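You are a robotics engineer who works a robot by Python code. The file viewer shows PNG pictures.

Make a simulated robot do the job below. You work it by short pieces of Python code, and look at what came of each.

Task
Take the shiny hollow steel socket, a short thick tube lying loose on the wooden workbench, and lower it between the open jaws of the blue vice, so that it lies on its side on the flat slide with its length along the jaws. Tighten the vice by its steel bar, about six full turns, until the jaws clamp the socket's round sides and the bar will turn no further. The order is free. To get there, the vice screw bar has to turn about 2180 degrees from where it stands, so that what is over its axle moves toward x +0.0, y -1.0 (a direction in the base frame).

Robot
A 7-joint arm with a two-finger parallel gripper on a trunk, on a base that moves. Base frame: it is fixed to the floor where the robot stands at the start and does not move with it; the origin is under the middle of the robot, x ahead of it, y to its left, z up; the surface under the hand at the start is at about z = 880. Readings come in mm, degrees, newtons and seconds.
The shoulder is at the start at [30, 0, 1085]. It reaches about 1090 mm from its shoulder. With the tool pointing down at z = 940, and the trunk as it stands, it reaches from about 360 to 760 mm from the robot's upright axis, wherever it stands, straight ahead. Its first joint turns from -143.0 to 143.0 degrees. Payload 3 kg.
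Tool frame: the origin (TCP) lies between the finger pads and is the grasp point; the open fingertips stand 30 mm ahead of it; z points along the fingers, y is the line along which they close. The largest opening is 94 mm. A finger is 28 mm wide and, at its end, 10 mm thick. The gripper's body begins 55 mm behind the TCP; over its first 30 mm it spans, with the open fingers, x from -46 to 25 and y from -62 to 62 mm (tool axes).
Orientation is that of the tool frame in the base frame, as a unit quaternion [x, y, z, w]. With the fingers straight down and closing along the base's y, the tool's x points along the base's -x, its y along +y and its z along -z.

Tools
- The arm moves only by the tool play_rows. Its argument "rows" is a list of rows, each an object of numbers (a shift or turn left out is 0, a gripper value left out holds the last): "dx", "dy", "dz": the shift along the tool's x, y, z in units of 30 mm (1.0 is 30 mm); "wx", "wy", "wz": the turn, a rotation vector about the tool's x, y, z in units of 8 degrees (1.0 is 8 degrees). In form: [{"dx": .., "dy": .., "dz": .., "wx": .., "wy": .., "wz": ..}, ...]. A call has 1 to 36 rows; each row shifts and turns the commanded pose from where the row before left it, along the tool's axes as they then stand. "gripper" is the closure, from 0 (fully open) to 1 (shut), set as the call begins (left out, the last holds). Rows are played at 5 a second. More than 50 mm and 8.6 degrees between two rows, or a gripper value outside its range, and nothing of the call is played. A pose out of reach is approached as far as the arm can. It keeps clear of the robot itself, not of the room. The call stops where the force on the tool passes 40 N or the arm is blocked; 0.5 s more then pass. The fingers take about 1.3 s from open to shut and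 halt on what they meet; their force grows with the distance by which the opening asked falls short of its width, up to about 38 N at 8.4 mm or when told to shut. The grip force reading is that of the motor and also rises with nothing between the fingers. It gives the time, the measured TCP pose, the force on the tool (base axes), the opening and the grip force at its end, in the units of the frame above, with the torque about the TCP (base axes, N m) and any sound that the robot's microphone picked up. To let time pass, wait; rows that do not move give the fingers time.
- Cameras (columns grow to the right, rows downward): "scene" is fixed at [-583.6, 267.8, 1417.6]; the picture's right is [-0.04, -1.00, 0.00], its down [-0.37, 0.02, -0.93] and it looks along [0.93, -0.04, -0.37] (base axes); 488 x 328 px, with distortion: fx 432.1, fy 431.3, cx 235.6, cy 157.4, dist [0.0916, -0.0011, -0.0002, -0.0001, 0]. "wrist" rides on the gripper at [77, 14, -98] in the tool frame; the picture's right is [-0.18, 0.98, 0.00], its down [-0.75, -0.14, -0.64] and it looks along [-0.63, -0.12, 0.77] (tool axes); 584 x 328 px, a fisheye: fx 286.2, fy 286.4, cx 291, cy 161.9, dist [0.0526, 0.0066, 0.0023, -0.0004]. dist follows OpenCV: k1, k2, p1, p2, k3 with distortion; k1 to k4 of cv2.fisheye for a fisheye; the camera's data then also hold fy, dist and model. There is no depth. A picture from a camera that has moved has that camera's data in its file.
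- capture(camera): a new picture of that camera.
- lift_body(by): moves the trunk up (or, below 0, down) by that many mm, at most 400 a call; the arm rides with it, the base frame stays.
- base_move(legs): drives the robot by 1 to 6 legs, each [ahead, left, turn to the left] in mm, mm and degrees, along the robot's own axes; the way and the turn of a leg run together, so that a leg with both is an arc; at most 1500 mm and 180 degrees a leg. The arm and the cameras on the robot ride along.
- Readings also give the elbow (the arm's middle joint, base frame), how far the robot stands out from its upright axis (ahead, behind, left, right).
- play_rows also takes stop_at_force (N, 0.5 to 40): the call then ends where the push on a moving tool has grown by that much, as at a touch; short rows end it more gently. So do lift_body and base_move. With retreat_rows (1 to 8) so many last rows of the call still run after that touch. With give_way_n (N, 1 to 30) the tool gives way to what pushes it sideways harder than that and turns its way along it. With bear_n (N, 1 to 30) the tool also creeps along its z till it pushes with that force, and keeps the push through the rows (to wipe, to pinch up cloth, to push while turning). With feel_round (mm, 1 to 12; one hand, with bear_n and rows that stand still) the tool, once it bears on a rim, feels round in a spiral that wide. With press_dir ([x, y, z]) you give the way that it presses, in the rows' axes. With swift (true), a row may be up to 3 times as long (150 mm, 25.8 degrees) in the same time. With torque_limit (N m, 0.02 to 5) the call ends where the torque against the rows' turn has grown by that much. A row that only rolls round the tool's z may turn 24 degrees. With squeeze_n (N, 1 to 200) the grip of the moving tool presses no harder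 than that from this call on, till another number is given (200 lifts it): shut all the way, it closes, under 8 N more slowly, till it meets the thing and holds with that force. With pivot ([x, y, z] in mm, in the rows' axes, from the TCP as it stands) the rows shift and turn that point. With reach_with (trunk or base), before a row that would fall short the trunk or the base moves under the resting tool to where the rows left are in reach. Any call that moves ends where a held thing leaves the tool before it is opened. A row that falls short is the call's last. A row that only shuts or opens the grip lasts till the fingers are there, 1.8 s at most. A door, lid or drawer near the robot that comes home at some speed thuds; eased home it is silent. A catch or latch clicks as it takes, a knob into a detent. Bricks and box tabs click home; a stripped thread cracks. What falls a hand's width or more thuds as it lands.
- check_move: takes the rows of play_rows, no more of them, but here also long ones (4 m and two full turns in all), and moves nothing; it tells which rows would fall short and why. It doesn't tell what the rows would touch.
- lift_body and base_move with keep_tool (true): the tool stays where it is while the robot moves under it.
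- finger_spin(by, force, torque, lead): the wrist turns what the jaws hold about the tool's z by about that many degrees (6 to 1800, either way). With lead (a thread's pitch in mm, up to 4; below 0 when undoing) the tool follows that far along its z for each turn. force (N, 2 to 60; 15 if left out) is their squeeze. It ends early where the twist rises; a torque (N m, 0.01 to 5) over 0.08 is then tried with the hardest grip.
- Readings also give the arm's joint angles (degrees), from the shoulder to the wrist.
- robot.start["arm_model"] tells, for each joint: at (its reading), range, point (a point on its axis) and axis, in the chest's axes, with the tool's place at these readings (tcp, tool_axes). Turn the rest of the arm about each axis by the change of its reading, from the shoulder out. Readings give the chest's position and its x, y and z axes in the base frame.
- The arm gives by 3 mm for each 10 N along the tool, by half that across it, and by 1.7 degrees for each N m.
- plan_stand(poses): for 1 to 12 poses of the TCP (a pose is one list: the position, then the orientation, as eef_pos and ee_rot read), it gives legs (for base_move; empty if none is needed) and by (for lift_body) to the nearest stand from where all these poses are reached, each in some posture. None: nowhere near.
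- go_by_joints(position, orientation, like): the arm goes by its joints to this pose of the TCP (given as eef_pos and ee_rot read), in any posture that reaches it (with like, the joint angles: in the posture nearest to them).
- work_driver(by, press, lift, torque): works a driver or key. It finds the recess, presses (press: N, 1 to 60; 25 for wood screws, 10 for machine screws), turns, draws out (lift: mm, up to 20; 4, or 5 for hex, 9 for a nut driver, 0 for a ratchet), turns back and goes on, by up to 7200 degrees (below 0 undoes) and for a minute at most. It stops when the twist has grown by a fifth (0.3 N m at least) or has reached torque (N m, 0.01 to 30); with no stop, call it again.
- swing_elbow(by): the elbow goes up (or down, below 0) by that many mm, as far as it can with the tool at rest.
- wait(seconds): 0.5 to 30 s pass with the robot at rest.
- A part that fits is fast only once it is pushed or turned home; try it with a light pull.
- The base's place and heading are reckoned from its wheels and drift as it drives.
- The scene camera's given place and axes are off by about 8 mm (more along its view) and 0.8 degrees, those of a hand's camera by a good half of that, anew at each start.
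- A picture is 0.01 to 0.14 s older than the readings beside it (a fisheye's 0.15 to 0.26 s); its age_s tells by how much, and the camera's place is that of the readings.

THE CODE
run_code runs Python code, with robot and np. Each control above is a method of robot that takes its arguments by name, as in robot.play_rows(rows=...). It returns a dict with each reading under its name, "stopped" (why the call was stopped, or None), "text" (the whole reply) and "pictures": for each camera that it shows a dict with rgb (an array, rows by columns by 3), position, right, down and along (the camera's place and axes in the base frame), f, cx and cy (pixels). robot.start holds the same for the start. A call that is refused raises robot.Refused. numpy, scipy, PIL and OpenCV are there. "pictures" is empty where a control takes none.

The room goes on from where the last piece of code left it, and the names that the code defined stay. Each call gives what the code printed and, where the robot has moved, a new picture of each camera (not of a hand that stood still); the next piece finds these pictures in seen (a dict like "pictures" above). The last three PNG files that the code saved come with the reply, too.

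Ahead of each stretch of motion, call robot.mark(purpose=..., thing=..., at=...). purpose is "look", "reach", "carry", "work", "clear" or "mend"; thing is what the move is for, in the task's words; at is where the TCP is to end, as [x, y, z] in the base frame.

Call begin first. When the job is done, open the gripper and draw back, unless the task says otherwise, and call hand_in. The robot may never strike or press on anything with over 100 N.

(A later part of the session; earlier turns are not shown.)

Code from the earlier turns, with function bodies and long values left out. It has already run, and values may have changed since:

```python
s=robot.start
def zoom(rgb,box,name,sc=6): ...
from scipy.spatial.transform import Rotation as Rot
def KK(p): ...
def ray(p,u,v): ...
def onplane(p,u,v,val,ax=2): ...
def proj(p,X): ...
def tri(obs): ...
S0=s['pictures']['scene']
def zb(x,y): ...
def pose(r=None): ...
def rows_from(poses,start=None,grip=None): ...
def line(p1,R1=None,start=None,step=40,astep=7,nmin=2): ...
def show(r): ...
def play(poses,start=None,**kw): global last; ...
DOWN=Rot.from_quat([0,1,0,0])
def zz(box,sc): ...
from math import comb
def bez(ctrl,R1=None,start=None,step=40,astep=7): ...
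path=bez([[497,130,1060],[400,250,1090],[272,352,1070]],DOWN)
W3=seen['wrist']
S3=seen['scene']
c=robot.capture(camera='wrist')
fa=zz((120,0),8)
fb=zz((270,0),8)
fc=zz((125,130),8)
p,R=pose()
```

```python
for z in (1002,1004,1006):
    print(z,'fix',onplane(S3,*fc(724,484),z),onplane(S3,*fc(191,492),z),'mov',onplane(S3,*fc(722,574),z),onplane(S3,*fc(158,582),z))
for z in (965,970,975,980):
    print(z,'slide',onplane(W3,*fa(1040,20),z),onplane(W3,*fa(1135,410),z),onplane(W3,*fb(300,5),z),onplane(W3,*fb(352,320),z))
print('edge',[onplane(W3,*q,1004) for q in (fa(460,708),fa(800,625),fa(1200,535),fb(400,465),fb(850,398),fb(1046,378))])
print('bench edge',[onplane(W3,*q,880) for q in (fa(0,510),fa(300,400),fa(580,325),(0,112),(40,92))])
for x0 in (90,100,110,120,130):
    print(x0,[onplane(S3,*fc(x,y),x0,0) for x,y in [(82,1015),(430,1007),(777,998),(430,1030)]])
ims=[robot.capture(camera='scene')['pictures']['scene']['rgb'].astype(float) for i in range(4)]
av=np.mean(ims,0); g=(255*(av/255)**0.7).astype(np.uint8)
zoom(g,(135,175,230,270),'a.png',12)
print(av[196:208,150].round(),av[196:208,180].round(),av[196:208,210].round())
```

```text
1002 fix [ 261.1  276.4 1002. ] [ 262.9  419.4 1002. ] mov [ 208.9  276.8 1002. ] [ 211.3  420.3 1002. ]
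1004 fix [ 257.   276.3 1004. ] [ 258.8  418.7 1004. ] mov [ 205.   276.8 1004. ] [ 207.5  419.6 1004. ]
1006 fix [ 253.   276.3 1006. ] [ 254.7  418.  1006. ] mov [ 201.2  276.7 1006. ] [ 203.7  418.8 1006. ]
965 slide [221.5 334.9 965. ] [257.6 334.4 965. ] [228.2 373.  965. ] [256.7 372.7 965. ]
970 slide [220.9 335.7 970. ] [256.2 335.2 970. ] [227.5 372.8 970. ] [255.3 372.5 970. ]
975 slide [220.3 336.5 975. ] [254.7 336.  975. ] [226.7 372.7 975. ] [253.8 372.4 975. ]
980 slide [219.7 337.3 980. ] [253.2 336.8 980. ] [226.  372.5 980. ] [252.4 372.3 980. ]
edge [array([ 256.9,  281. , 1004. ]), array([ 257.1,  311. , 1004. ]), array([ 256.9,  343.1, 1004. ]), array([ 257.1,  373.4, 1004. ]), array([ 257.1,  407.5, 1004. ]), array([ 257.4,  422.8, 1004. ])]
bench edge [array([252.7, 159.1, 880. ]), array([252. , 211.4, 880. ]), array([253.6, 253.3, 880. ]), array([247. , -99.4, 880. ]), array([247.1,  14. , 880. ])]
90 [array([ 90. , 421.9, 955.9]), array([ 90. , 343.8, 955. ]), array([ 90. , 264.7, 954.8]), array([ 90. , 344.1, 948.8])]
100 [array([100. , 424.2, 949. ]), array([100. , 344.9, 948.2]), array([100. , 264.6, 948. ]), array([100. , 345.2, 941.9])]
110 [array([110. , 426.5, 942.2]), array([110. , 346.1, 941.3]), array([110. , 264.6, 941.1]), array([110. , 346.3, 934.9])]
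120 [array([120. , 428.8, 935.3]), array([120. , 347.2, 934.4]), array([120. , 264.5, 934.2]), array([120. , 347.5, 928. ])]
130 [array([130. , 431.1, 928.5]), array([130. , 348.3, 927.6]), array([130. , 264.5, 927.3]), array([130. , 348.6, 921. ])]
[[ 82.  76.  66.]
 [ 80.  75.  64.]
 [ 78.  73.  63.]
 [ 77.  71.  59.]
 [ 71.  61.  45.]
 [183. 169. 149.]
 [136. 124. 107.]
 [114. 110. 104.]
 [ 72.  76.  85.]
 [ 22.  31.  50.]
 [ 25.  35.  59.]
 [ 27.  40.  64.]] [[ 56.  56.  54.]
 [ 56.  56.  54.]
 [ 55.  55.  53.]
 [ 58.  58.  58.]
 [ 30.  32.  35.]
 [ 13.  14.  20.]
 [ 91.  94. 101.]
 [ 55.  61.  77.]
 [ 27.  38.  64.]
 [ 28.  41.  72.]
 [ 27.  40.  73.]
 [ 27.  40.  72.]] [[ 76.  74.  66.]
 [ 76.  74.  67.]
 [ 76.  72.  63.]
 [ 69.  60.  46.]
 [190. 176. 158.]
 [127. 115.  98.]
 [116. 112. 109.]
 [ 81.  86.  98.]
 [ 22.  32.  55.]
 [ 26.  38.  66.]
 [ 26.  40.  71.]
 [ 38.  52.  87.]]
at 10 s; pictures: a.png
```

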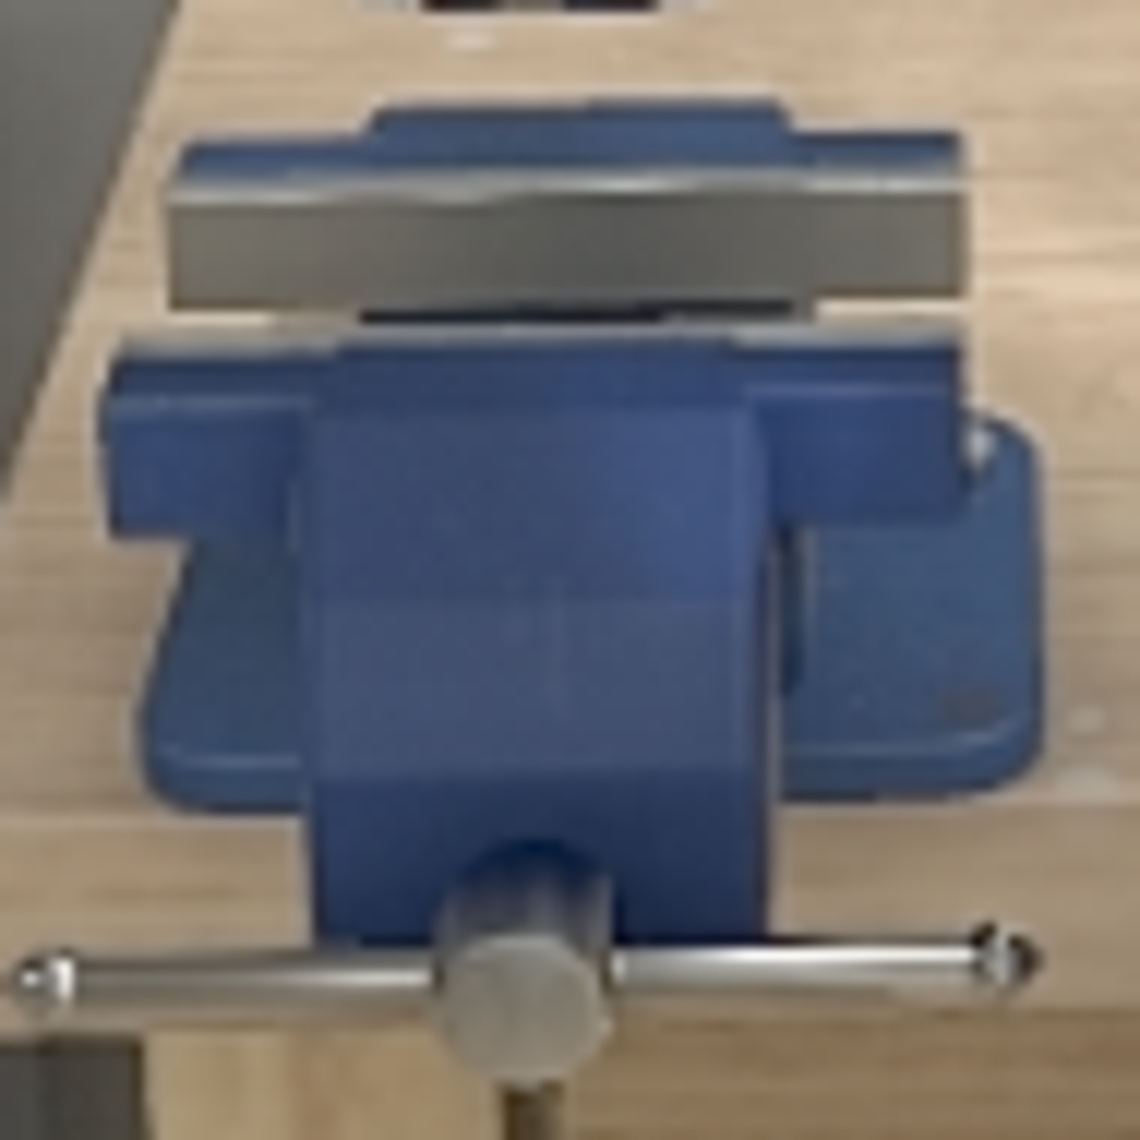

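```python
path=bez([[245,351,1070],[233,350.5,1066],[233,350.5,1047]],DOWN,step=20)
print(robot.check_move(rows=rows_from(path+[([233,350.5,1010],DOWN),([233,350.5,980],DOWN)]))['text'])
robot.mark(purpose='carry',thing='steel socket',at=[233,351,1010])
r=play(path)
```

```text
every row is in reach
clock: 11.4
eef_pos: [231.0, 351.0, 1045.4]
ee_rot: [-0.001, 1.0, -0.001, -0.003]
force: [-0.6, -0.6, -1.7]
moment: [0.0, 0.01, -0.02]
opening: 41.1
grasp_force: 37.9
joint angles: [-57.8, 8.7, -6.0, 31.3, 22.3, 10.0, 43.5]
elbow: [156.1, 277.7, 1485.5]
joints allow a turn about the tool's z of: [50.0, -270.0]
trunk travel left (down, up): [-177.0, 213.0]
robot x, y, heading: [-2.6, -0.4, -0.2]
stands out: [297.0, 265.0, 416.0, 235.0]
chest position: [0.7, 2.9, 1169.5]
chest axes: [[1.0, 0.0, -0.0011], [0.0, 1.0, -0.003], [0.0011, 0.003, 1.0]]
at 11 s; pictures: scene, wrist
```

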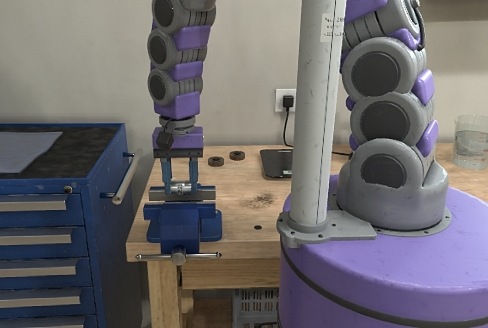

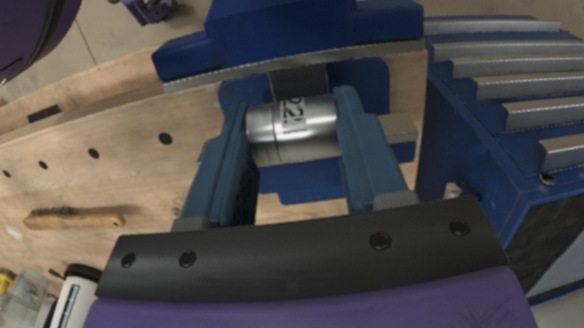

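```python
W4=seen['wrist'];S4=seen['scene']
zoom(W4['rgb'],(140,20,440,220),'a.png',5)
print('mov R',tri([(W4,164,93),(S3,*fc(722,574))]),'mov L',tri([(W4,425,50),(S3,*fc(158,582))]))
print('mov',onplane(W4,164,93,1004),onplane(W4,425,50,1004))
for z in (950,960,970,980): print(z,onplane(W4,272,88,z),onplane(W4,327,78,z))
```

```text
mov R (array([ 208.4,  277.7, 1001.3]), array([1.2, 1.2])) mov L (array([ 206.6,  421.4, 1005.4]), array([2.2, 2.2]))
mov [ 206.8  280.7 1004. ] [ 207.5  424.4 1004. ]
950 [241.2 332.7 950. ] [240.4 373.7 950. ]
960 [236.8 334.3 960. ] [236.  373.2 960. ]
970 [232.4 335.9 970. ] [231.6 372.7 970. ]
980 [227.9 337.5 980. ] [227.2 372.2 980. ]
at 11 s; pictures: a.png
```

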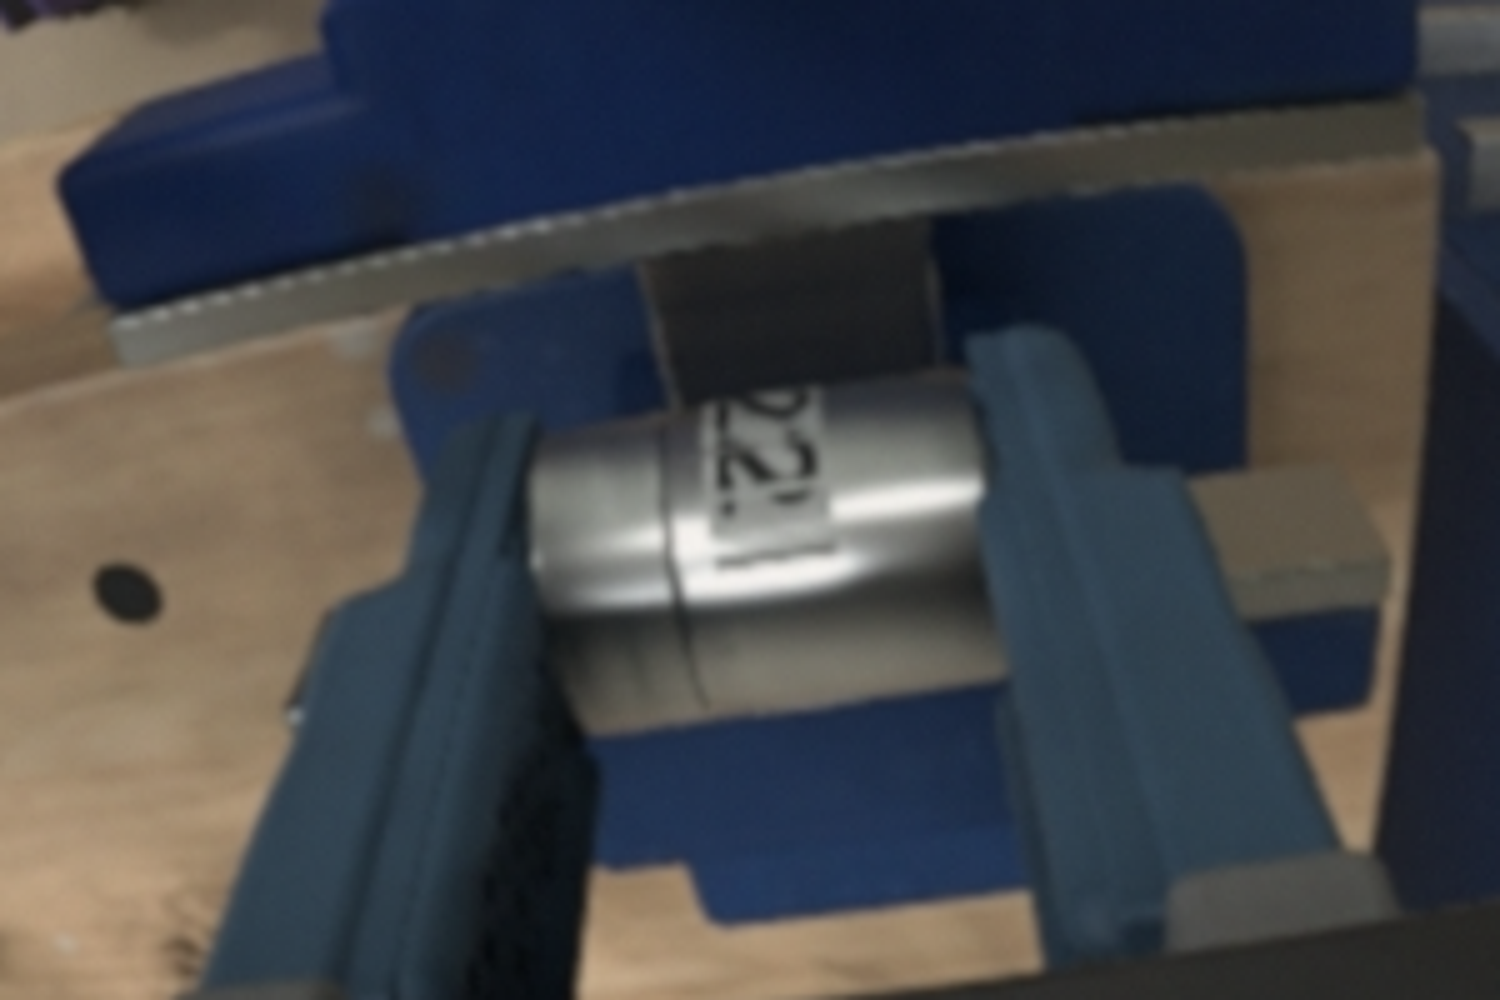

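```python
zs=list(np.arange(1041,1015,-5.))+list(np.arange(1013.5,975,-2.))
path=[(np.array([232,351,z]),DOWN) for z in zs];print(len(path))
robot.mark(purpose='carry',thing='steel socket',at=[232,351,1002])
r=play(path,stop_at_force=4)
```

```text
26
clock: 17.2
eef_pos: [234.2, 351.3, 979.1]
ee_rot: [-0.001, 1.0, 0.0, 0.003]
force: [-0.2, 0.6, -1.3]
moment: [0.0, -0.02, 0.0]
opening: 41.1
grasp_force: 37.7
joint angles: [-58.7, 12.0, -4.3, 31.8, 22.4, 5.8, 42.3]
elbow: [183.7, 305.5, 1435.0]
joints allow a turn about the tool's z of: [110.0, -280.0]
trunk travel left (down, up): [-177.0, 213.0]
robot x, y, heading: [-2.6, -0.4, -0.2]
stands out: [296.0, 265.0, 415.0, 235.0]
chest position: [0.8, 3.1, 1169.5]
chest axes: [[1.0, 0.0, -0.0012], [0.0, 1.0, -0.0031], [0.0012, 0.0031, 1.0]]
stopped in row 26: the force on the tool changed by as much as was asked; the commanded pose now lies on the row's line, as far along as the tool got
at 17 s; pictures: scene, wrist
```

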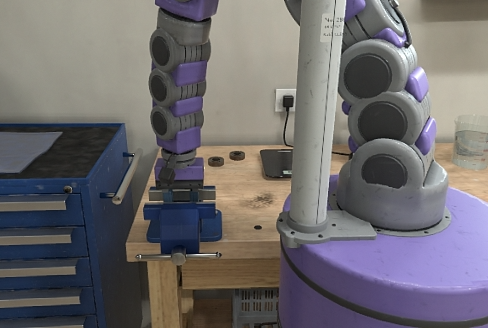

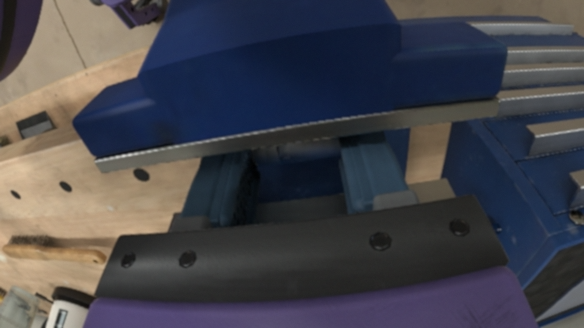

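```python
W5=seen['wrist'];S5=seen['scene']
def avg(cam,n=5,gam=1.0):
    ps=[robot.capture(camera=cam)['pictures'][cam] for i in range(n)]
    av=np.mean([p['rgb'].astype(float) for p in ps],0); p=dict(ps[-1]); p['rgb']=(255*(av/255)**gam).astype(np.uint8); return p
w=avg('wrist',6,0.5)
zoom(w['rgb'],(160,90,460,250),'a.png',5)
sc_=avg('scene',3,0.7)
zoom(sc_['rgb'],(135,150,230,270),'b.png',9)
print('mov R',tri([(W4,164,93),(W5,102,173)]),'mov L',tri([(W4,427,50),(W5,500,116)]))
print(onplane(W3,*fa(1135,410),942),onplane(W3,*fb(352,320),942))
```

```text
mov R (array([ 207.4,  281.4, 1004.5]), array([0.9, 0.9])) mov L (array([ 206.1,  423.4, 1008.5]), array([0.2, 0.2]))
[264.4 330.7 942. ] [263.3 373.3 942. ]
at 17 s; pictures: a.png, b.png
```

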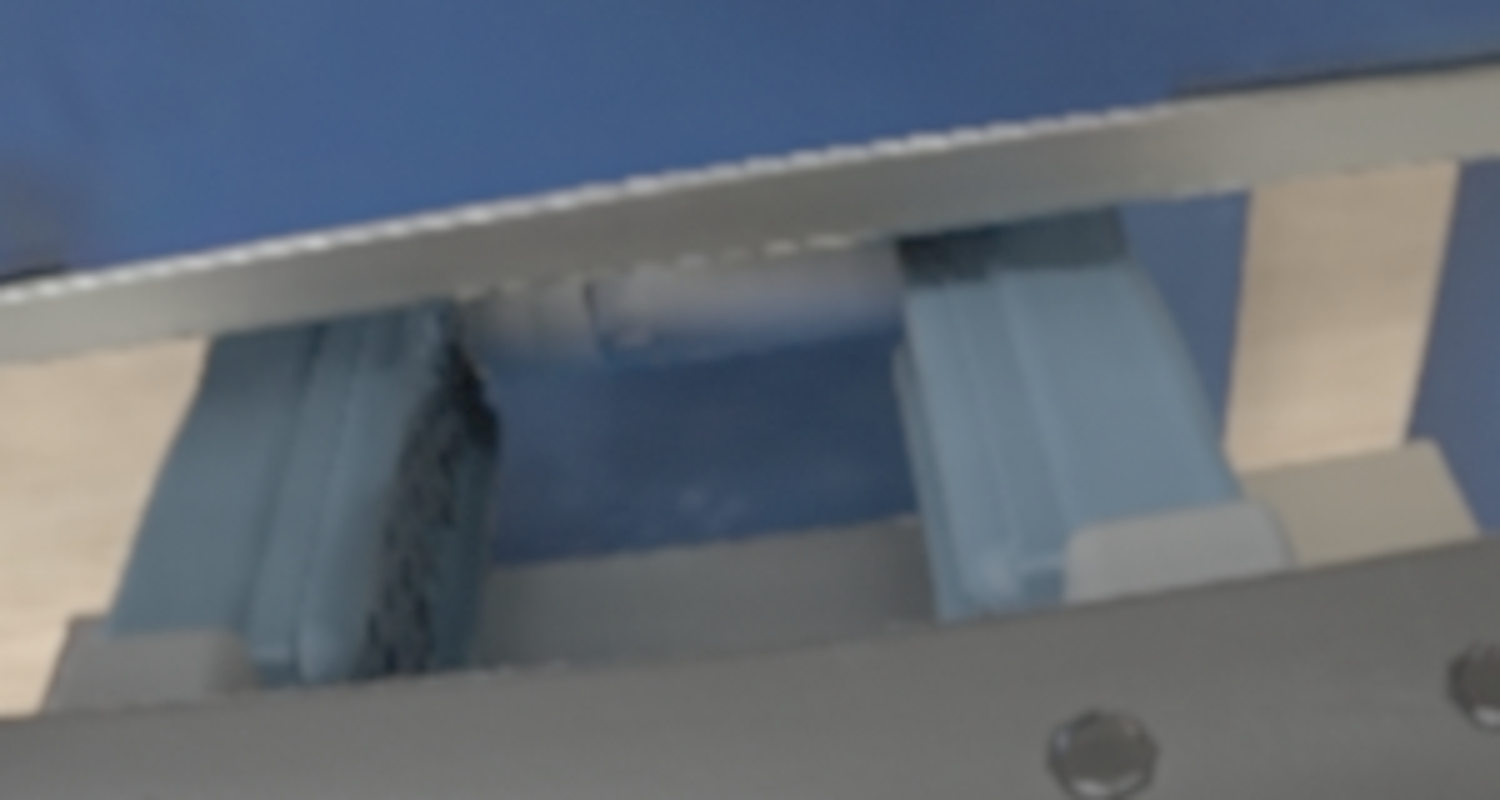

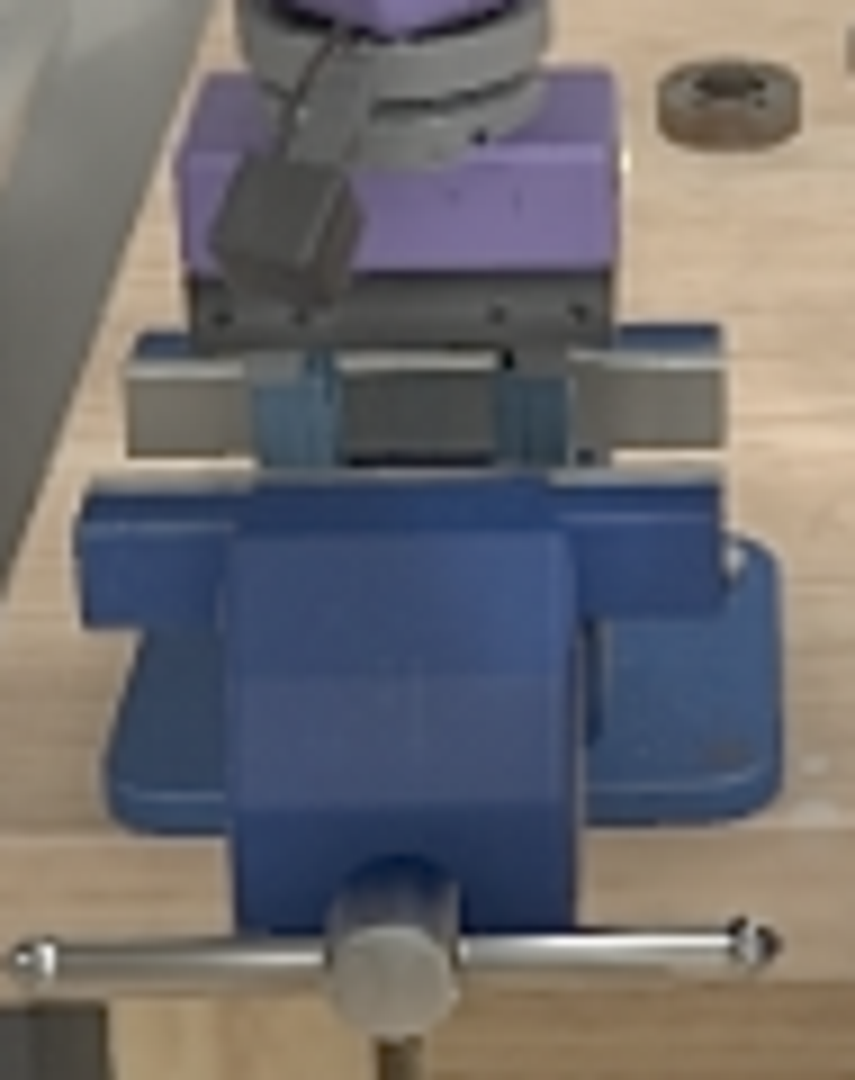

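```python
robot.mark(purpose='clear',thing='steel socket',at=[234,351,1075])
last=robot.play_rows(rows=[{}],gripper=0.3);print(last['text'])
r=play(line([234,351,1075],DOWN,step=25))
```

```text
clock: 18.0
eef_pos: [234.1, 351.4, 978.6]
ee_rot: [0.0, 1.0, -0.001, 0.003]
force: [-0.3, -0.1, -0.1]
mean force: [-0.03, -0.05, -0.45]
moment: [0.02, 0.0, 0.0]
opening: 65.4
grasp_force: 0.1
joint angles: [-58.7, 12.0, -4.3, 31.8, 22.4, 5.9, 42.3]
elbow: [183.7, 305.5, 1435.0]
joints allow a turn about the tool's z of: [110.0, -280.0]
trunk travel left (down, up): [-177.0, 213.0]
robot x, y, heading: [-2.6, -0.4, -0.2]
stands out: [296.0, 265.0, 415.0, 235.0]
chest position: [0.7, 3.1, 1169.5]
chest axes: [[1.0, 0.0, -0.0012], [0.0, 1.0, -0.0031], [0.0012, 0.0031, 1.0]]
clock: 19.6
eef_pos: [231.7, 350.9, 1074.9]
ee_rot: [-0.001, 1.0, 0.002, 0.0]
force: [0.3, 0.2, 0.0]
moment: [0.01, 0.0, -0.05]
opening: 65.4
grasp_force: 0.1
joint angles: [-57.3, 7.5, -6.9, 31.0, 22.7, 11.7, 43.7]
elbow: [146.9, 264.7, 1508.0]
joints allow a turn about the tool's z of: [30.0, -270.0]
trunk travel left (down, up): [-177.0, 213.0]
robot x, y, heading: [-2.6, -0.4, -0.2]
stands out: [297.0, 265.0, 416.0, 235.0]
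chest position: [0.5, 2.7, 1169.5]
chest axes: [[1.0, 0.0, -0.0009], [0.0, 1.0, -0.0028], [0.0009, 0.0028, 1.0]]
at 20 s; pictures: scene, wrist
```

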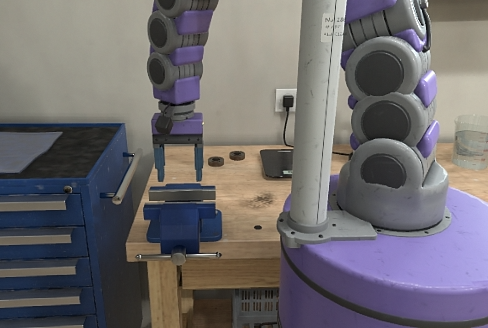

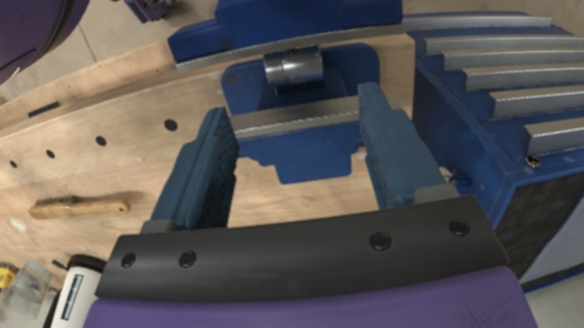

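```python
W6=avg('wrist',4,0.7)
zoom(W6['rgb'],(215,15,385,135),'a.png',7)
print('socket',onplane(W6,294,69,957),onplane(W6,264,73,957),onplane(W6,324,64,957))
def Rfwd(tilt=0,yaw=0,roll=0):
    return Rot.from_euler('z',yaw,degrees=True)*Rot.from_euler('y',90+tilt,degrees=True)*Rot.from_euler('z',roll,degrees=True)
print(Rfwd().as_matrix())
for tilt,yaw,roll in [(0,0,0),(10,10,0),(15,0,0),(0,0,90),(0,0,-90),(0,0,180)]:
    Q=Rfwd(tilt,yaw,roll)
    ps=[[x,350+62*np.cos(a),925+62*np.sin(a)]+list(Q.as_quat()) for x in (60,150) for a in np.radians([0,90,180,270])]
    try:
        r_=robot.plan_stand(poses=[[float(v) for v in p] for p in ps]);print(tilt,yaw,roll,r_['text'])
    except Exception as e: print(e)
```

```text
socket [239.9 351.6 957. ] [238.7 327.5 957. ] [239.8 375.6 957. ]
[[ 0.  0.  1.]
 [ 0.  1.  0.]
 [-1.  0.  0.]]
0 0 0 legs: [[-75.0, -150.0, 0.0]]
by: 0.0
10 10 0 legs: [[-150.0, -150.0, 0.0]]
by: 0.0
15 0 0 legs: [[-75.0, -150.0, 0.0]]
by: 0.0
0 0 90 legs: [[-75.0, -75.0, 0.0]]
by: 0.0
0 0 -90 legs: [[-75.0, -75.0, 0.0]]
by: 0.0
0 0 180 legs: [[-75.0, -75.0, 0.0]]
by: 0.0
at 20 s; pictures: scene, wrist, a.png
```

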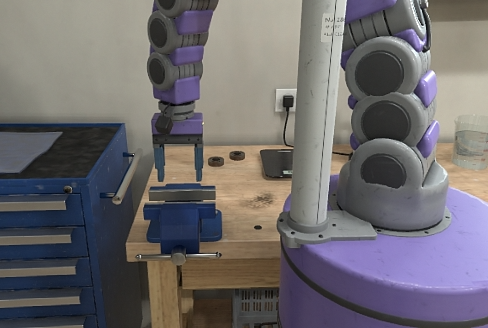

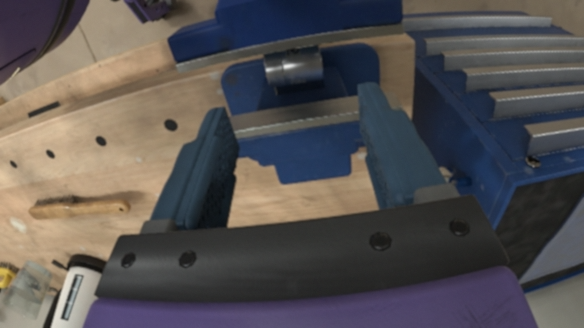

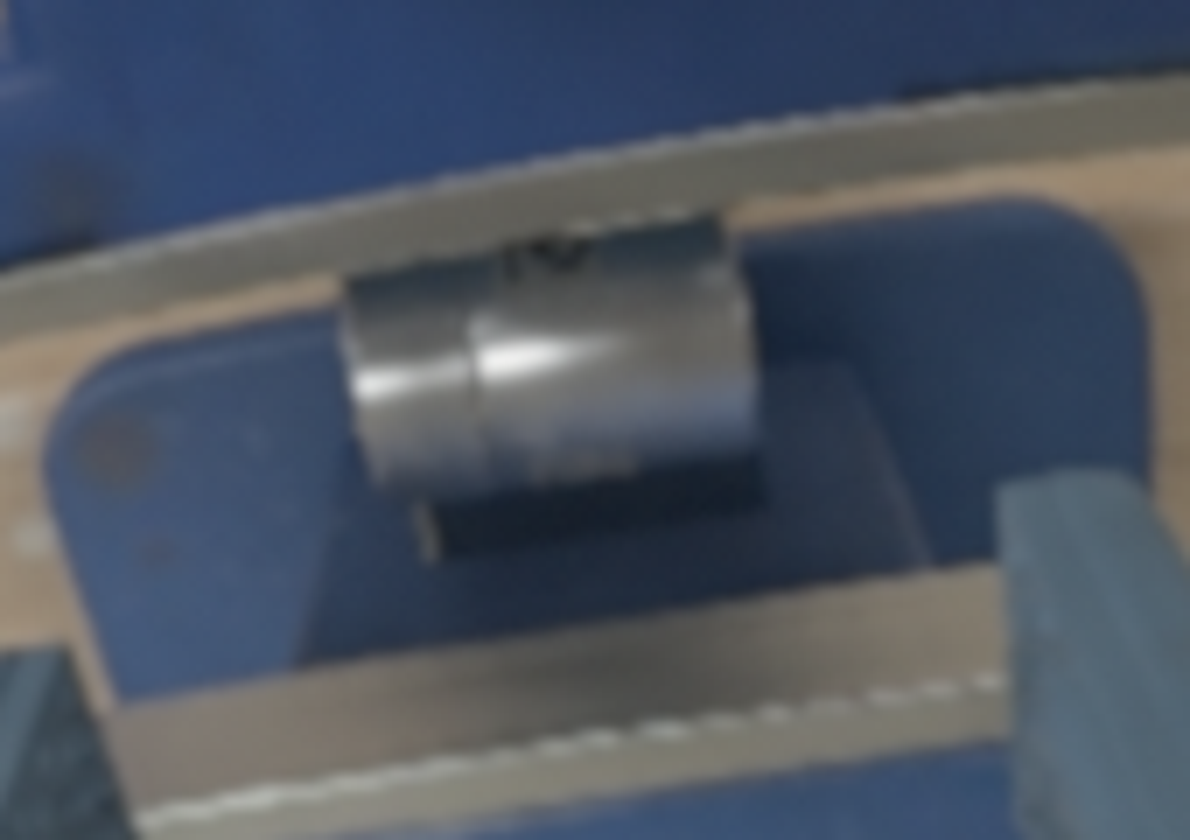

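```python
AM=s['arm_model']
def fk(q):
    T=np.eye(4)
    for i in range(7):
        ax=np.array(AM['axis'][i]);pt=np.array(AM['point'][i])
        Rm=Rot.from_rotvec(ax*np.radians(q[i]-AM['at'][i])).as_matrix()
        M=np.eye(4);M[:3,:3]=Rm;M[:3,3]=pt-Rm@pt;T=T@M
    return T[:3,:3]@np.array(AM['tcp'])+T[:3,3],T[:3,:3]@np.array(AM['tool_axes']).T
print(fk(last['joint angles'])[0]+last['chest position'],last['eef_pos'])
def circ(x,phi,r=56,yc=350,zc=925): return np.array([x,yc+r*np.cos(np.radians(phi)),zc+r*np.sin(np.radians(phi))])
for D,L in [(250,0),(300,0),(350,0),(400,0),(450,0),(500,0),(550,0),(600,0),(700,0)]:
    off=np.array([D,-L,0]);Q=Rfwd()
    ps=[(circ(50,140)+off,Q),(circ(110,140)+off,Q)]+[(circ(110+(a-140)/12,a,66)+off,Q) for a in range(170,501,30)]
    print(D,L,robot.check_move(rows=rows_from(ps))['text'])
```

```text
[ 148.7  281.9 1191.9] [231.7, 350.9, 1074.9]
250 0 would fall short: row 1, 2, 3, 4, 5, 6, 7, 8, 9, 10, 11, 12, 13, 14 (row 1: joint 4, 7 at its end (1 is at the shoulder); short by 60.0 mm and 39.0 degrees; another posture of the arm reaches the last pose; with reach_with the robot looks for a place from which the rows are in reach)
300 0 would fall short: row 1, 2, 3, 4, 5, 6, 7, 8, 9, 10, 11, 12, 13, 14 (row 1: the arm would meet the robot's body; short by 57.0 mm and 30.0 degrees; another posture of the arm reaches the last pose; with reach_with the robot looks for a place from which the rows are in reach)
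350 0 would fall short: row 1, 2, 3, 4, 5, 6, 7, 8, 9, 10, 11, 12 (row 1: joint 6, 7 at its end (1 is at the shoulder); short by 30.0 mm and 13.0 degrees; another posture of the arm reaches the last pose; with reach_with the robot looks for a place from which the rows are in reach)
400 0 would fall short: row 1, 3, 4, 5, 6, 7, 8, 9, 10, 11 (row 1: joint 6, 7 at its end (1 is at the shoulder); short by 13.0 mm and 5.0 degrees; another posture of the arm reaches the last pose; with reach_with the robot looks for a place from which the rows are in reach)
450 0 would fall short: row 3, 4, 5, 6, 7, 8, 9, 10 (row 3: joint 5, 7 at its end (1 is at the shoulder); short by 11.0 mm and 1.0 degrees; another posture of the arm reaches the last pose; with reach_with the robot looks for a place from which the rows are in reach)
500 0 would fall short: row 3, 4, 5, 6, 7, 8, 9 (row 3: joint 5, 7 at its end (1 is at the shoulder); short by 9.0 mm and 1.0 degrees; another posture of the arm reaches the last pose; with reach_with the robot looks for a place from which the rows are in reach)
550 0 would fall short: row 3, 4, 5, 6, 7, 8 (row 3: joint 5, 7 at its end (1 is at the shoulder); short by 19.0 mm and 0.0 degrees; another posture of the arm reaches the last pose; with reach_with the robot looks for a place from which the rows are in reach)
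600 0 every row is in reach
700 0 would fall short: row 5, 6, 7, 8, 9, 10, 11 (row 5: joint 2 at its end (1 is at the shoulder); short by 13.0 mm and 0.0 degrees; another posture of the arm reaches the last pose; with reach_with the robot looks for a place from which the rows are in reach)
at 20 s; pictures: scene, wrist
```

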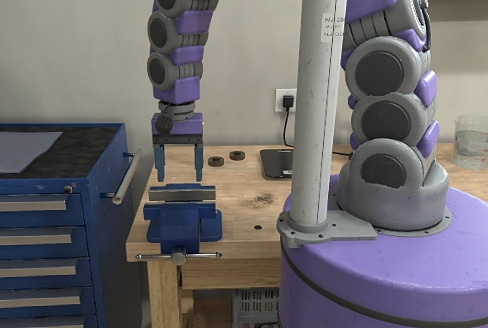

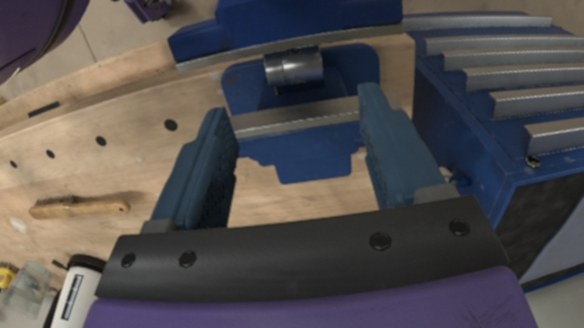

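```python
from scipy.optimize import least_squares
def chain(q,L,pts=False):
    l0,l2,a,l3,b,l4,c5,c,l6=L
    p=np.array([27.6,-1.9,-84.1]);R=Rot.from_rotvec([0.0017,-0.0022,0]).as_matrix();out=[]
    def rot(ax,d):
        nonlocal R; d=np.radians(d);c_,s_=np.cos(d),np.sin(d)
        M={'z':[[c_,-s_,0],[s_,c_,0],[0,0,1]],'y':[[c_,0,s_],[0,1,0],[-s_,0,c_]],'x':[[1,0,0],[0,c_,-s_],[0,s_,c_]]}[ax];R=R@np.array(M)
    def go(l):
        nonlocal p; p=p+R[:,2]*l
    rot('z',-q[0]);go(l0);rot('y',q[1]);go(l2);rot('y',q[1]);go(l2);rot('y',q[1]);out.append(p)
    go(a);rot('x',q[2]);go(l3);rot('x',q[2]);out.append(p);go(b)
    for i in range(4):
        rot('y',q[3])
        if i<3: go(l4)
    out.append(p);go(c5);out.append(p);rot('z',q[4]);go(c)
    for i in range(3):
        rot('y',q[5])
        if i<2: go(l6)
    out.append(p);go(60);out.append(p);rot('z',q[6]);go(135)
    return (p,R,out) if pts else (p,R)
data=[([-15.5,13.6,1.0,26.6,-2.9,10.9,16.6],[495.4,123.9,1001.2]),([-16.0,17.5,0.9,26.3,-2.3,7.3,16.7],[496.7,131.2,915.2]),([-51.9,8.7,-6.5,29.4,20.0,12.4,42.0],[275.4,353.8,1070.4]),([-58.7,12.0,-4.3,31.8,22.4,5.8,42.3],[234.2,351.3,979.1]),(last['joint angles'],last['eef_pos'])]
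CH=np.array([1.5,2.7,1169.6])
def res(L):
    p,R,o=chain(AM['at'],L,True)
    e=[np.ravel(np.array(o)-np.array(AM['point'][1:]))]
    for q,x in data: e.append(0.3*(chain(q,L)[0]+CH-x))
    return np.concatenate(e+[0.01*(np.array(L)-70)])
Lf=least_squares(res,[70]*9).x;print(Lf,res(Lf))
print(chain(last['joint angles'],Lf)[1].round(2))
lo,hi=np.array(AM['range']).T
def ik(p,Q,q0,w=1.0):
    def f(q):
        a,R=chain(q,Lf)
        return np.r_[a+CH-p,300*Rot.from_matrix(Q.as_matrix().T@R).as_rotvec(),w*((q-(lo+hi)/2)/((hi-lo)/2))**2]
    r_=least_squares(f,np.clip(q0,lo+1,hi-1),bounds=(lo,hi));return r_.x,np.linalg.norm(r_.fun[:6])
for D in (350,450,550):
  for tilt,yaw,roll,q0 in [(0,0,0,[-50,20,0,25,-50,-25,-40]),(0,0,180,[-50,20,0,25,130,25,-40]),(10,10,180,[-50,20,0,25,130,25,-40]),(0,0,-90,[-50,20,0,25,130,25,40])]:
    print(D,tilt,yaw,roll)
    for a in (90,180,270):
        print('   ',*ik(circ(125+D,a),Rfwd(tilt,yaw,roll),np.array(q0,float)))
```

```text
[86.8 67.3 72.6 63.8 65.  69.4 67.3 61.9 67.9] [-0.4 -0.1  0.2 -0.4 -0.2  0.3  0.8  0.3 -0.4  0.1  0.1 -0.6  0.5  0.3 -0.1  0.6  0.3 -0.1 -0.6 -0.1  1.  -0.6 -0.3  0.7 -0.6 -0.6  0.6 -0.5 -0.6
  0.  -0.4 -1.1  0.1  0.2 -0.   0.  -0.1 -0.  -0.  -0.  -0.1 -0. ]
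[[-1. -0.  0.]
 [-0.  1.  0.]
 [-0.  0. -1.]]
350 0 0 0
    [-55.4  25.2 -15.2  27.8  83.9 -27.8   9.3] 0.0023863805678819897
    [-51.1  28.3 -15.5  28.2  81.5 -30.   18.4] 0.003295146446970286
    [-58.6  31.5  -6.7  23.5  72.2 -31.2   7.8] 0.003927901622072865
350 0 0 180
    [-63.1  22.4  36.   33.4 164.   39.  -30.4] 54.62433635602221
    [-62.6  25.3  36.   32.5 164.   39.  -22.3] 46.914669092434956
    [-68.8  26.9  36.   31.6 164.   38.8 -17.2] 90.55266683411952
350 10 10 180
    [-60.5  21.3  36.   34.5 164.   36.7 -34.4] 13.286000539503844
    [-58.2  24.6  33.6  34.  164.   38.  -25.1] 0.010561528010212089
    [-69.7  26.4  36.   30.6 164.   34.5 -17. ] 43.75523963031403
350 0 0 -90
    [-63.1  22.4  36.   33.4 164.   39.   59.6] 54.624336349165915
    [-62.6  25.3  36.   32.5 164.   39.   67.7] 46.9146690875879
    [-68.8  26.9  36.   31.6 164.   38.8  72.8] 90.5526665973856
450 0 0 0
    [-41.7  25.8 -13.6  24.9  68.5 -27.9   0.3] 0.002450830310727487
    [-36.5  28.3 -13.9  25.4  64.2 -30.3   7.3] 0.0033860426226273504
    [-59.3  32.2   4.7  20.6  50.1 -29.4  -0.4] 0.0036421117792284703
450 0 0 180
    [-63.2  22.5  36.   29.2 164.   34.3 -26. ] 61.98058404946773
    [-62.3  25.2  36.   28.7 164.   34.8 -18.6] 50.30652444825668
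    [-68.8  26.9  36.   26.7 164.   32.2 -12. ] 100.57477134975719
450 10 10 180
    [-61.5  21.2  36.   28.8 164.   29.3 -28.3] 25.82248665879261
    [-62.   24.2  36.   27.9 164.   30.  -20.5] 6.637308370644744
    [-71.4  26.9  36.   24.9 164.   27.4  -9.1] 52.441609613921344
450 0 0 -90
    [-63.2  22.5  36.   29.2 164.   34.3  64. ] 61.98058399055376
    [-62.3  25.2  36.   28.7 164.   34.8  71.4] 50.30652449136967
    [-68.8  26.9  36.   26.7 164.   32.2  78. ] 100.57477128168811
550 0 0 0
    [-35.5  27.4  -7.5  20.6  51.8 -26.3 -10.6] 0.002347460830471396
    [-47.2  29.5   7.2  21.1  32.9 -28.1  -4.1] 0.0028335200100852854
    [-46.1  34.    1.6  15.5  44.1 -25.9 -10.8] 0.004537583226945768
550 0 0 180
    [-66.8  23.7  36.   22.7 164.   26.4 -15.8] 81.37953027742044
    [-65.4  26.2  36.   22.5 164.   27.   -9.2] 71.71463444219876
    [-72.4  28.5  36.   20.3 164.   24.4  -0.5] 118.72736152233011
550 10 10 180
    [-69.   23.5  36.   20.7 164.   20.7 -13.3] 38.26457311253404
    [-68.5  26.5  36.   20.3 164.   21.7  -5.8] 23.155259591903
    [-78.3  30.8  35.6  16.6 164.   18.2  10.6] 65.1043277962668
550 0 0 -90
    [-66.8  23.7  36.   22.7 164.   26.4  74.2] 81.37953020513301
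    [-65.4  26.2  36.   22.5 164.   27.   80.8] 71.71463467511869
    [-72.4  28.5  36.   20.3 164.   24.4  89.5] 118.72736098615566
at 20 s; pictures: none, as the robot has not moved
```

```python
D=400
pre=circ(65,135)
q1,e=ik(pre+[D,0,0],Rfwd(),np.array([-55,22,-5,28,70,-28,5.]));print(pre,q1,e)
def ik3(p,Q,q0,j3):
    def f(q):
        a,R=chain(q,Lf)
        return np.r_[a+CH-p,300*Rot.from_matrix(Q.as_matrix().T@R).as_rotvec(),0.2*(q[2]-j3)]
    r_=least_squares(f,np.clip(q0,lo+1,hi-1),bounds=(lo,hi));return r_.x,np.linalg.norm(r_.fun[:6])
q1,e=ik3(pre+[D,0,0],Rfwd(),q1,-5);print(q1,e)
for a in (0,90,180,270): print(a,*ik3(circ(120+D,a),Rfwd(),q1,-5),*ik3(circ(155+D,a),Rfwd(),q1,-5))
q0=np.array(last['joint angles'])
for t in np.linspace(0,1,9):
    p,R=chain(q0+(q1-q0)*t,Lf);print(p+CH-[D,0,0]+30*R[:,2])
```

```text
[ 65.  310.4 964.6] [-55.2  26.  -16.1  29.3  85.1 -28.3  17.4] 0.0027459533320705475
[-62.4  25.9  -5.   29.8  72.3 -31.   16.8] 3.478199215303245e-12
0 [-57.8  29.1  -5.   22.1  67.9 -29.3  -3.7] 3.110982878262369e-13 [-53.6  29.5  -5.   21.   63.9 -28.8  -6.7] 2.343982508702656e-13
90 [-56.4  25.2  -5.   27.2  66.  -29.9   5.4] 2.9926142231504725e-13 [-51.8  25.5  -5.   26.1  61.5 -29.5   2.1] 2.661323229141994e-13
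180 [-52.4  28.1  -5.   27.7  62.9 -32.   13.7] 3.0332412523652608e-12 [-47.4  28.1  -5.   26.6  57.7 -31.6   9.7] 1.2710712890766413e-13
270 [-54.2  31.7  -5.   22.5  64.3 -30.9   4. ] 8.708736017048011e-13 [-49.7  31.9  -5.   21.4  59.7 -30.5   0.5] 2.860016010049788e-13
[-169.7  347.4 1045.1]
[-135.9  397.7 1008.3]
[-94.8 431.3 976.6]
[-49.2 445.9 950.7]
[ -3.  441.4 932.1]
[ 38.7 420.  923. ]
[ 71.4 386.4 925.2]
[ 91.  347.4 939.5]
[ 95.  310.4 964.6]
at 20 s; pictures: none, as the robot has not moved
```

```python
robot.mark(purpose='reach',thing='vice screw bar',at=[65,310,965])
last=robot.base_move(legs=[[-D,0,0]]);print(last['text'])
if not last['stopped']:
    last=robot.go_by_joints(position=[float(v) for v in pre],orientation=[float(v) for v in Rfwd().as_quat()],like=[float(v) for v in q1]);print(last['text'])
```

```text
clock: 22.1
eef_pos: [-168.1, 348.7, 1075.7]
ee_rot: [0.001, 1.0, 0.002, 0.0]
force: [0.1, -0.5, -0.7]
moment: [0.0, 0.02, 0.0]
opening: 65.4
grasp_force: 0.0
joint angles: [-57.2, 7.5, -6.9, 30.9, 22.7, 11.7, 43.7]
elbow: [-254.2, 264.5, 1505.1]
trunk travel left (down, up): [-177.0, 213.0]
robot x, y, heading: [-401.1, -0.6, -0.6]
stands out: [298.0, 274.0, 416.0, 235.0]
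chest position: [-400.0, 2.5, 1169.4]
chest axes: [[1.0, -0.0045, -0.0012], [0.0045, 1.0, -0.0029], [0.0012, 0.0029, 1.0]]
clock: 25.9
eef_pos: [64.8, 310.4, 965.1]
ee_rot: [-0.001, 0.708, 0.002, 0.706]
force: [-0.4, 0.5, 0.6]
moment: [-0.06, 0.01, -0.03]
opening: 65.4
grasp_force: 0.1
joint angles: [-62.8, 25.7, -4.8, 30.1, 72.0, -31.2, 18.0]
elbow: [-212.4, 370.3, 1182.1]
trunk travel left (down, up): [-177.0, 213.0]
robot x, y, heading: [-400.6, -0.6, -0.6]
stands out: [495.0, 274.0, 452.0, 235.0]
chest position: [-400.1, 3.3, 1168.8]
chest axes: [[1.0, -0.0045, -0.0014], [0.0045, 1.0, -0.0036], [0.0014, 0.0036, 1.0]]
at 26 s; pictures: scene, wrist
```

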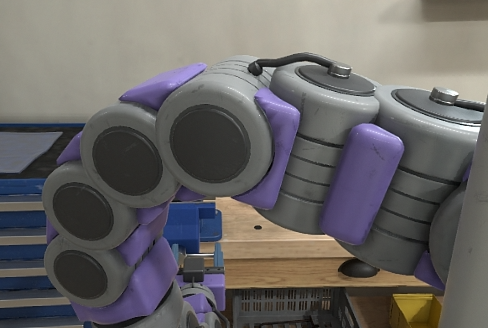

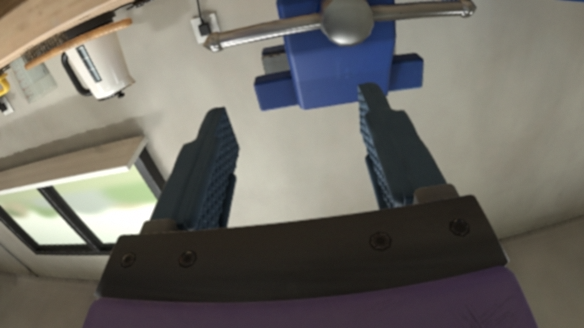

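```python
W7=avg('wrist',4,0.8)
zoom(W7['rgb'],(190,0,350,120),'a.png',8)
zoom(W7['rgb'],(320,0,480,120),'b.png',8)
print(W7['position'])
```

```text
[-30.9 323.9 888.6]
at 26 s; pictures: a.png, b.png
```

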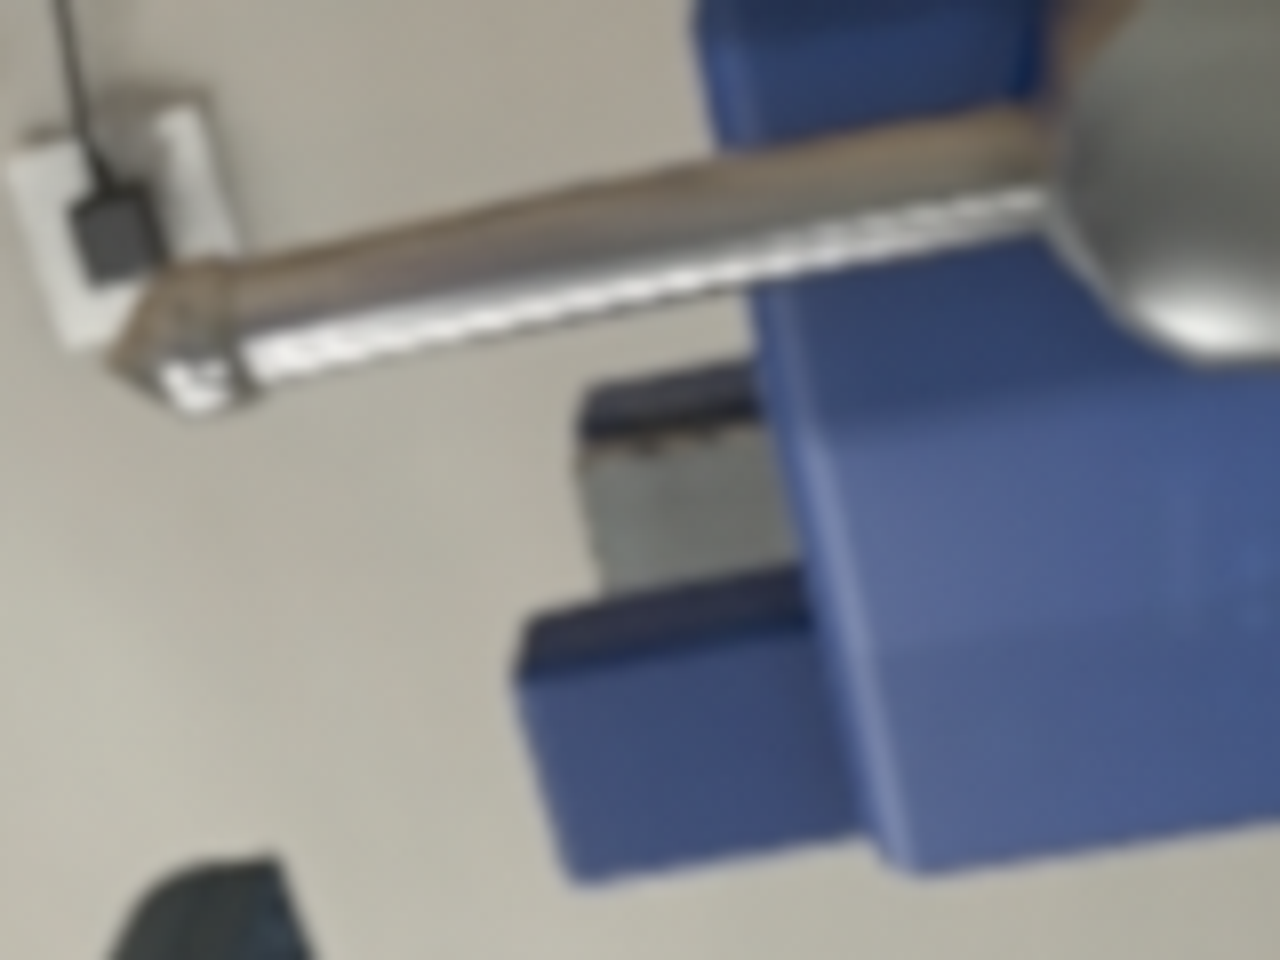

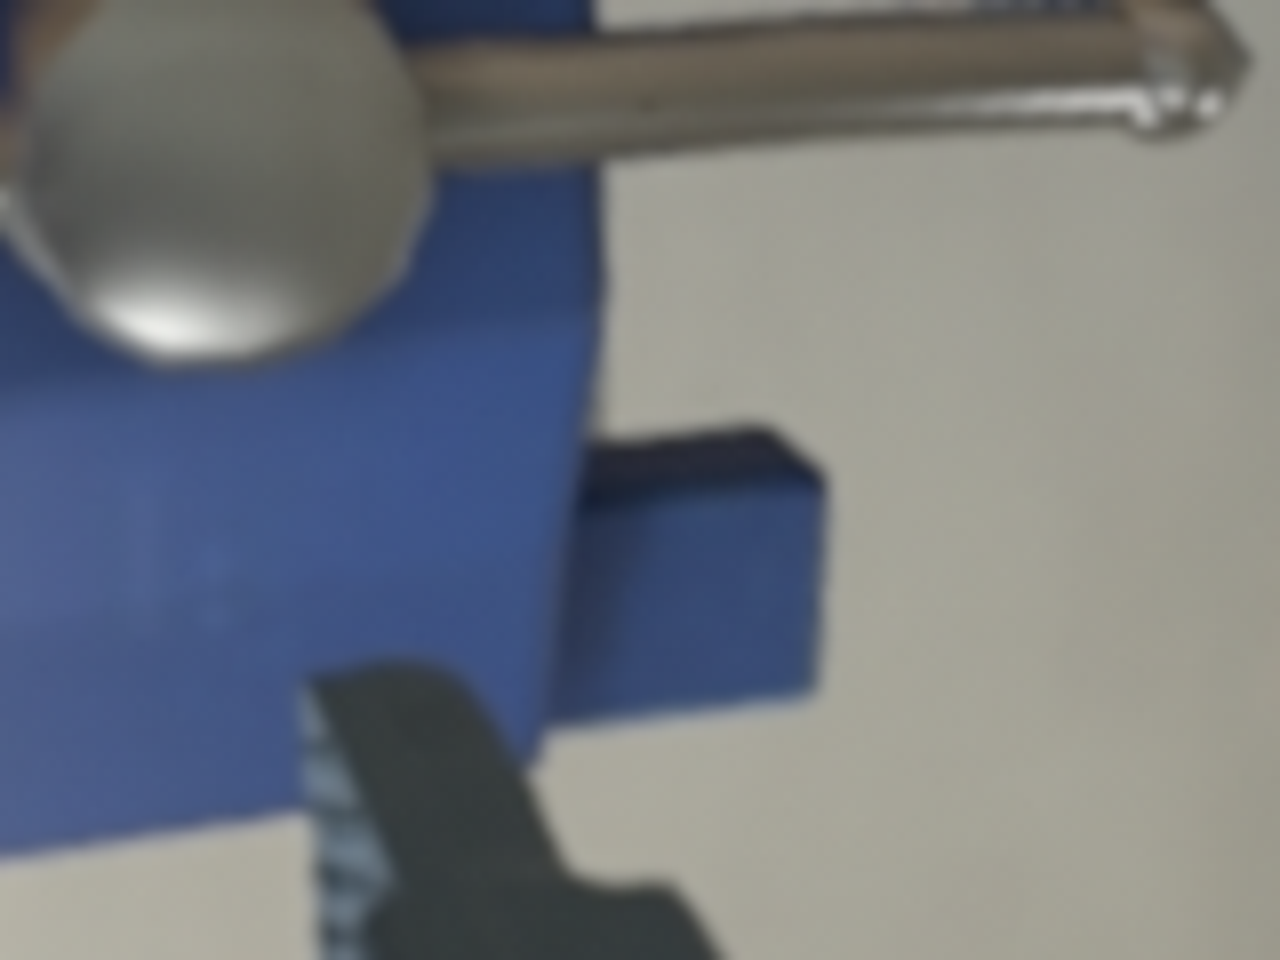

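```python
ga=zz((190,0),8);gb=zz((320,0),8);gs=zz((135,175),12)
for n,a,b in [('tipR',ga(105,362),gs(1042,958)),('tipL',gb(1252,60),gs(5,985)),('hubface',gb(228,155),gs(525,1010)),('bodyfront topR',ga(810,425),gs(765,772)),('bodyfront topL',gb(595,315),gs(310,780)),('midR',ga(870,655),gs(755,594)),('jawlowR',ga(515,685),gs(966,522)),('jawlowL',gb(826,485),gs(108,535))]:
    print(n,*tri([(W7,*a),(S3,*b)]))
print('fixed plate lower R',onplane(W7,*ga(578,462),257,0), 'was 257.7 278.7 980')
print('hub dia',onplane(W7,*gb(20,180),115,0)-onplane(W7,*gb(436,150),115,0),'bar dia',onplane(W7,*gb(800,25),123,0)-onplane(W7,*gb(805,145),123,0))
print('hub root top',onplane(S3,*gs(527,855),944))
```

```text
tipR [132.8 264.9 925.2] [0.2 0.2]
tipL [134.1 431.3 925.6] [0.5 0.5]
hubface [123.6 348.1 924.6] [0.1 0.1]
bodyfront topR [154.5 311.6 948.1] [1.4 1.4]
bodyfront topL [154.7 383.6 948.9] [0.8 0.8]
midR [166.  312.6 974.8] [1.1 1.1]
jawlowR [182.1 276.9 978.2] [0.2 0.2]
jawlowL [184.2 418.2 978.9] [1.2 1.2]
fixed plate lower R [257.  276.6 980.3] was 257.7 278.7 980
hub dia [  0.  -26.4  -1.6] bar dia [ 0.  -0.3 -8.4]
hub root top [138.1 348.  944. ]
at 26 s; pictures: none, as the robot has not moved
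```

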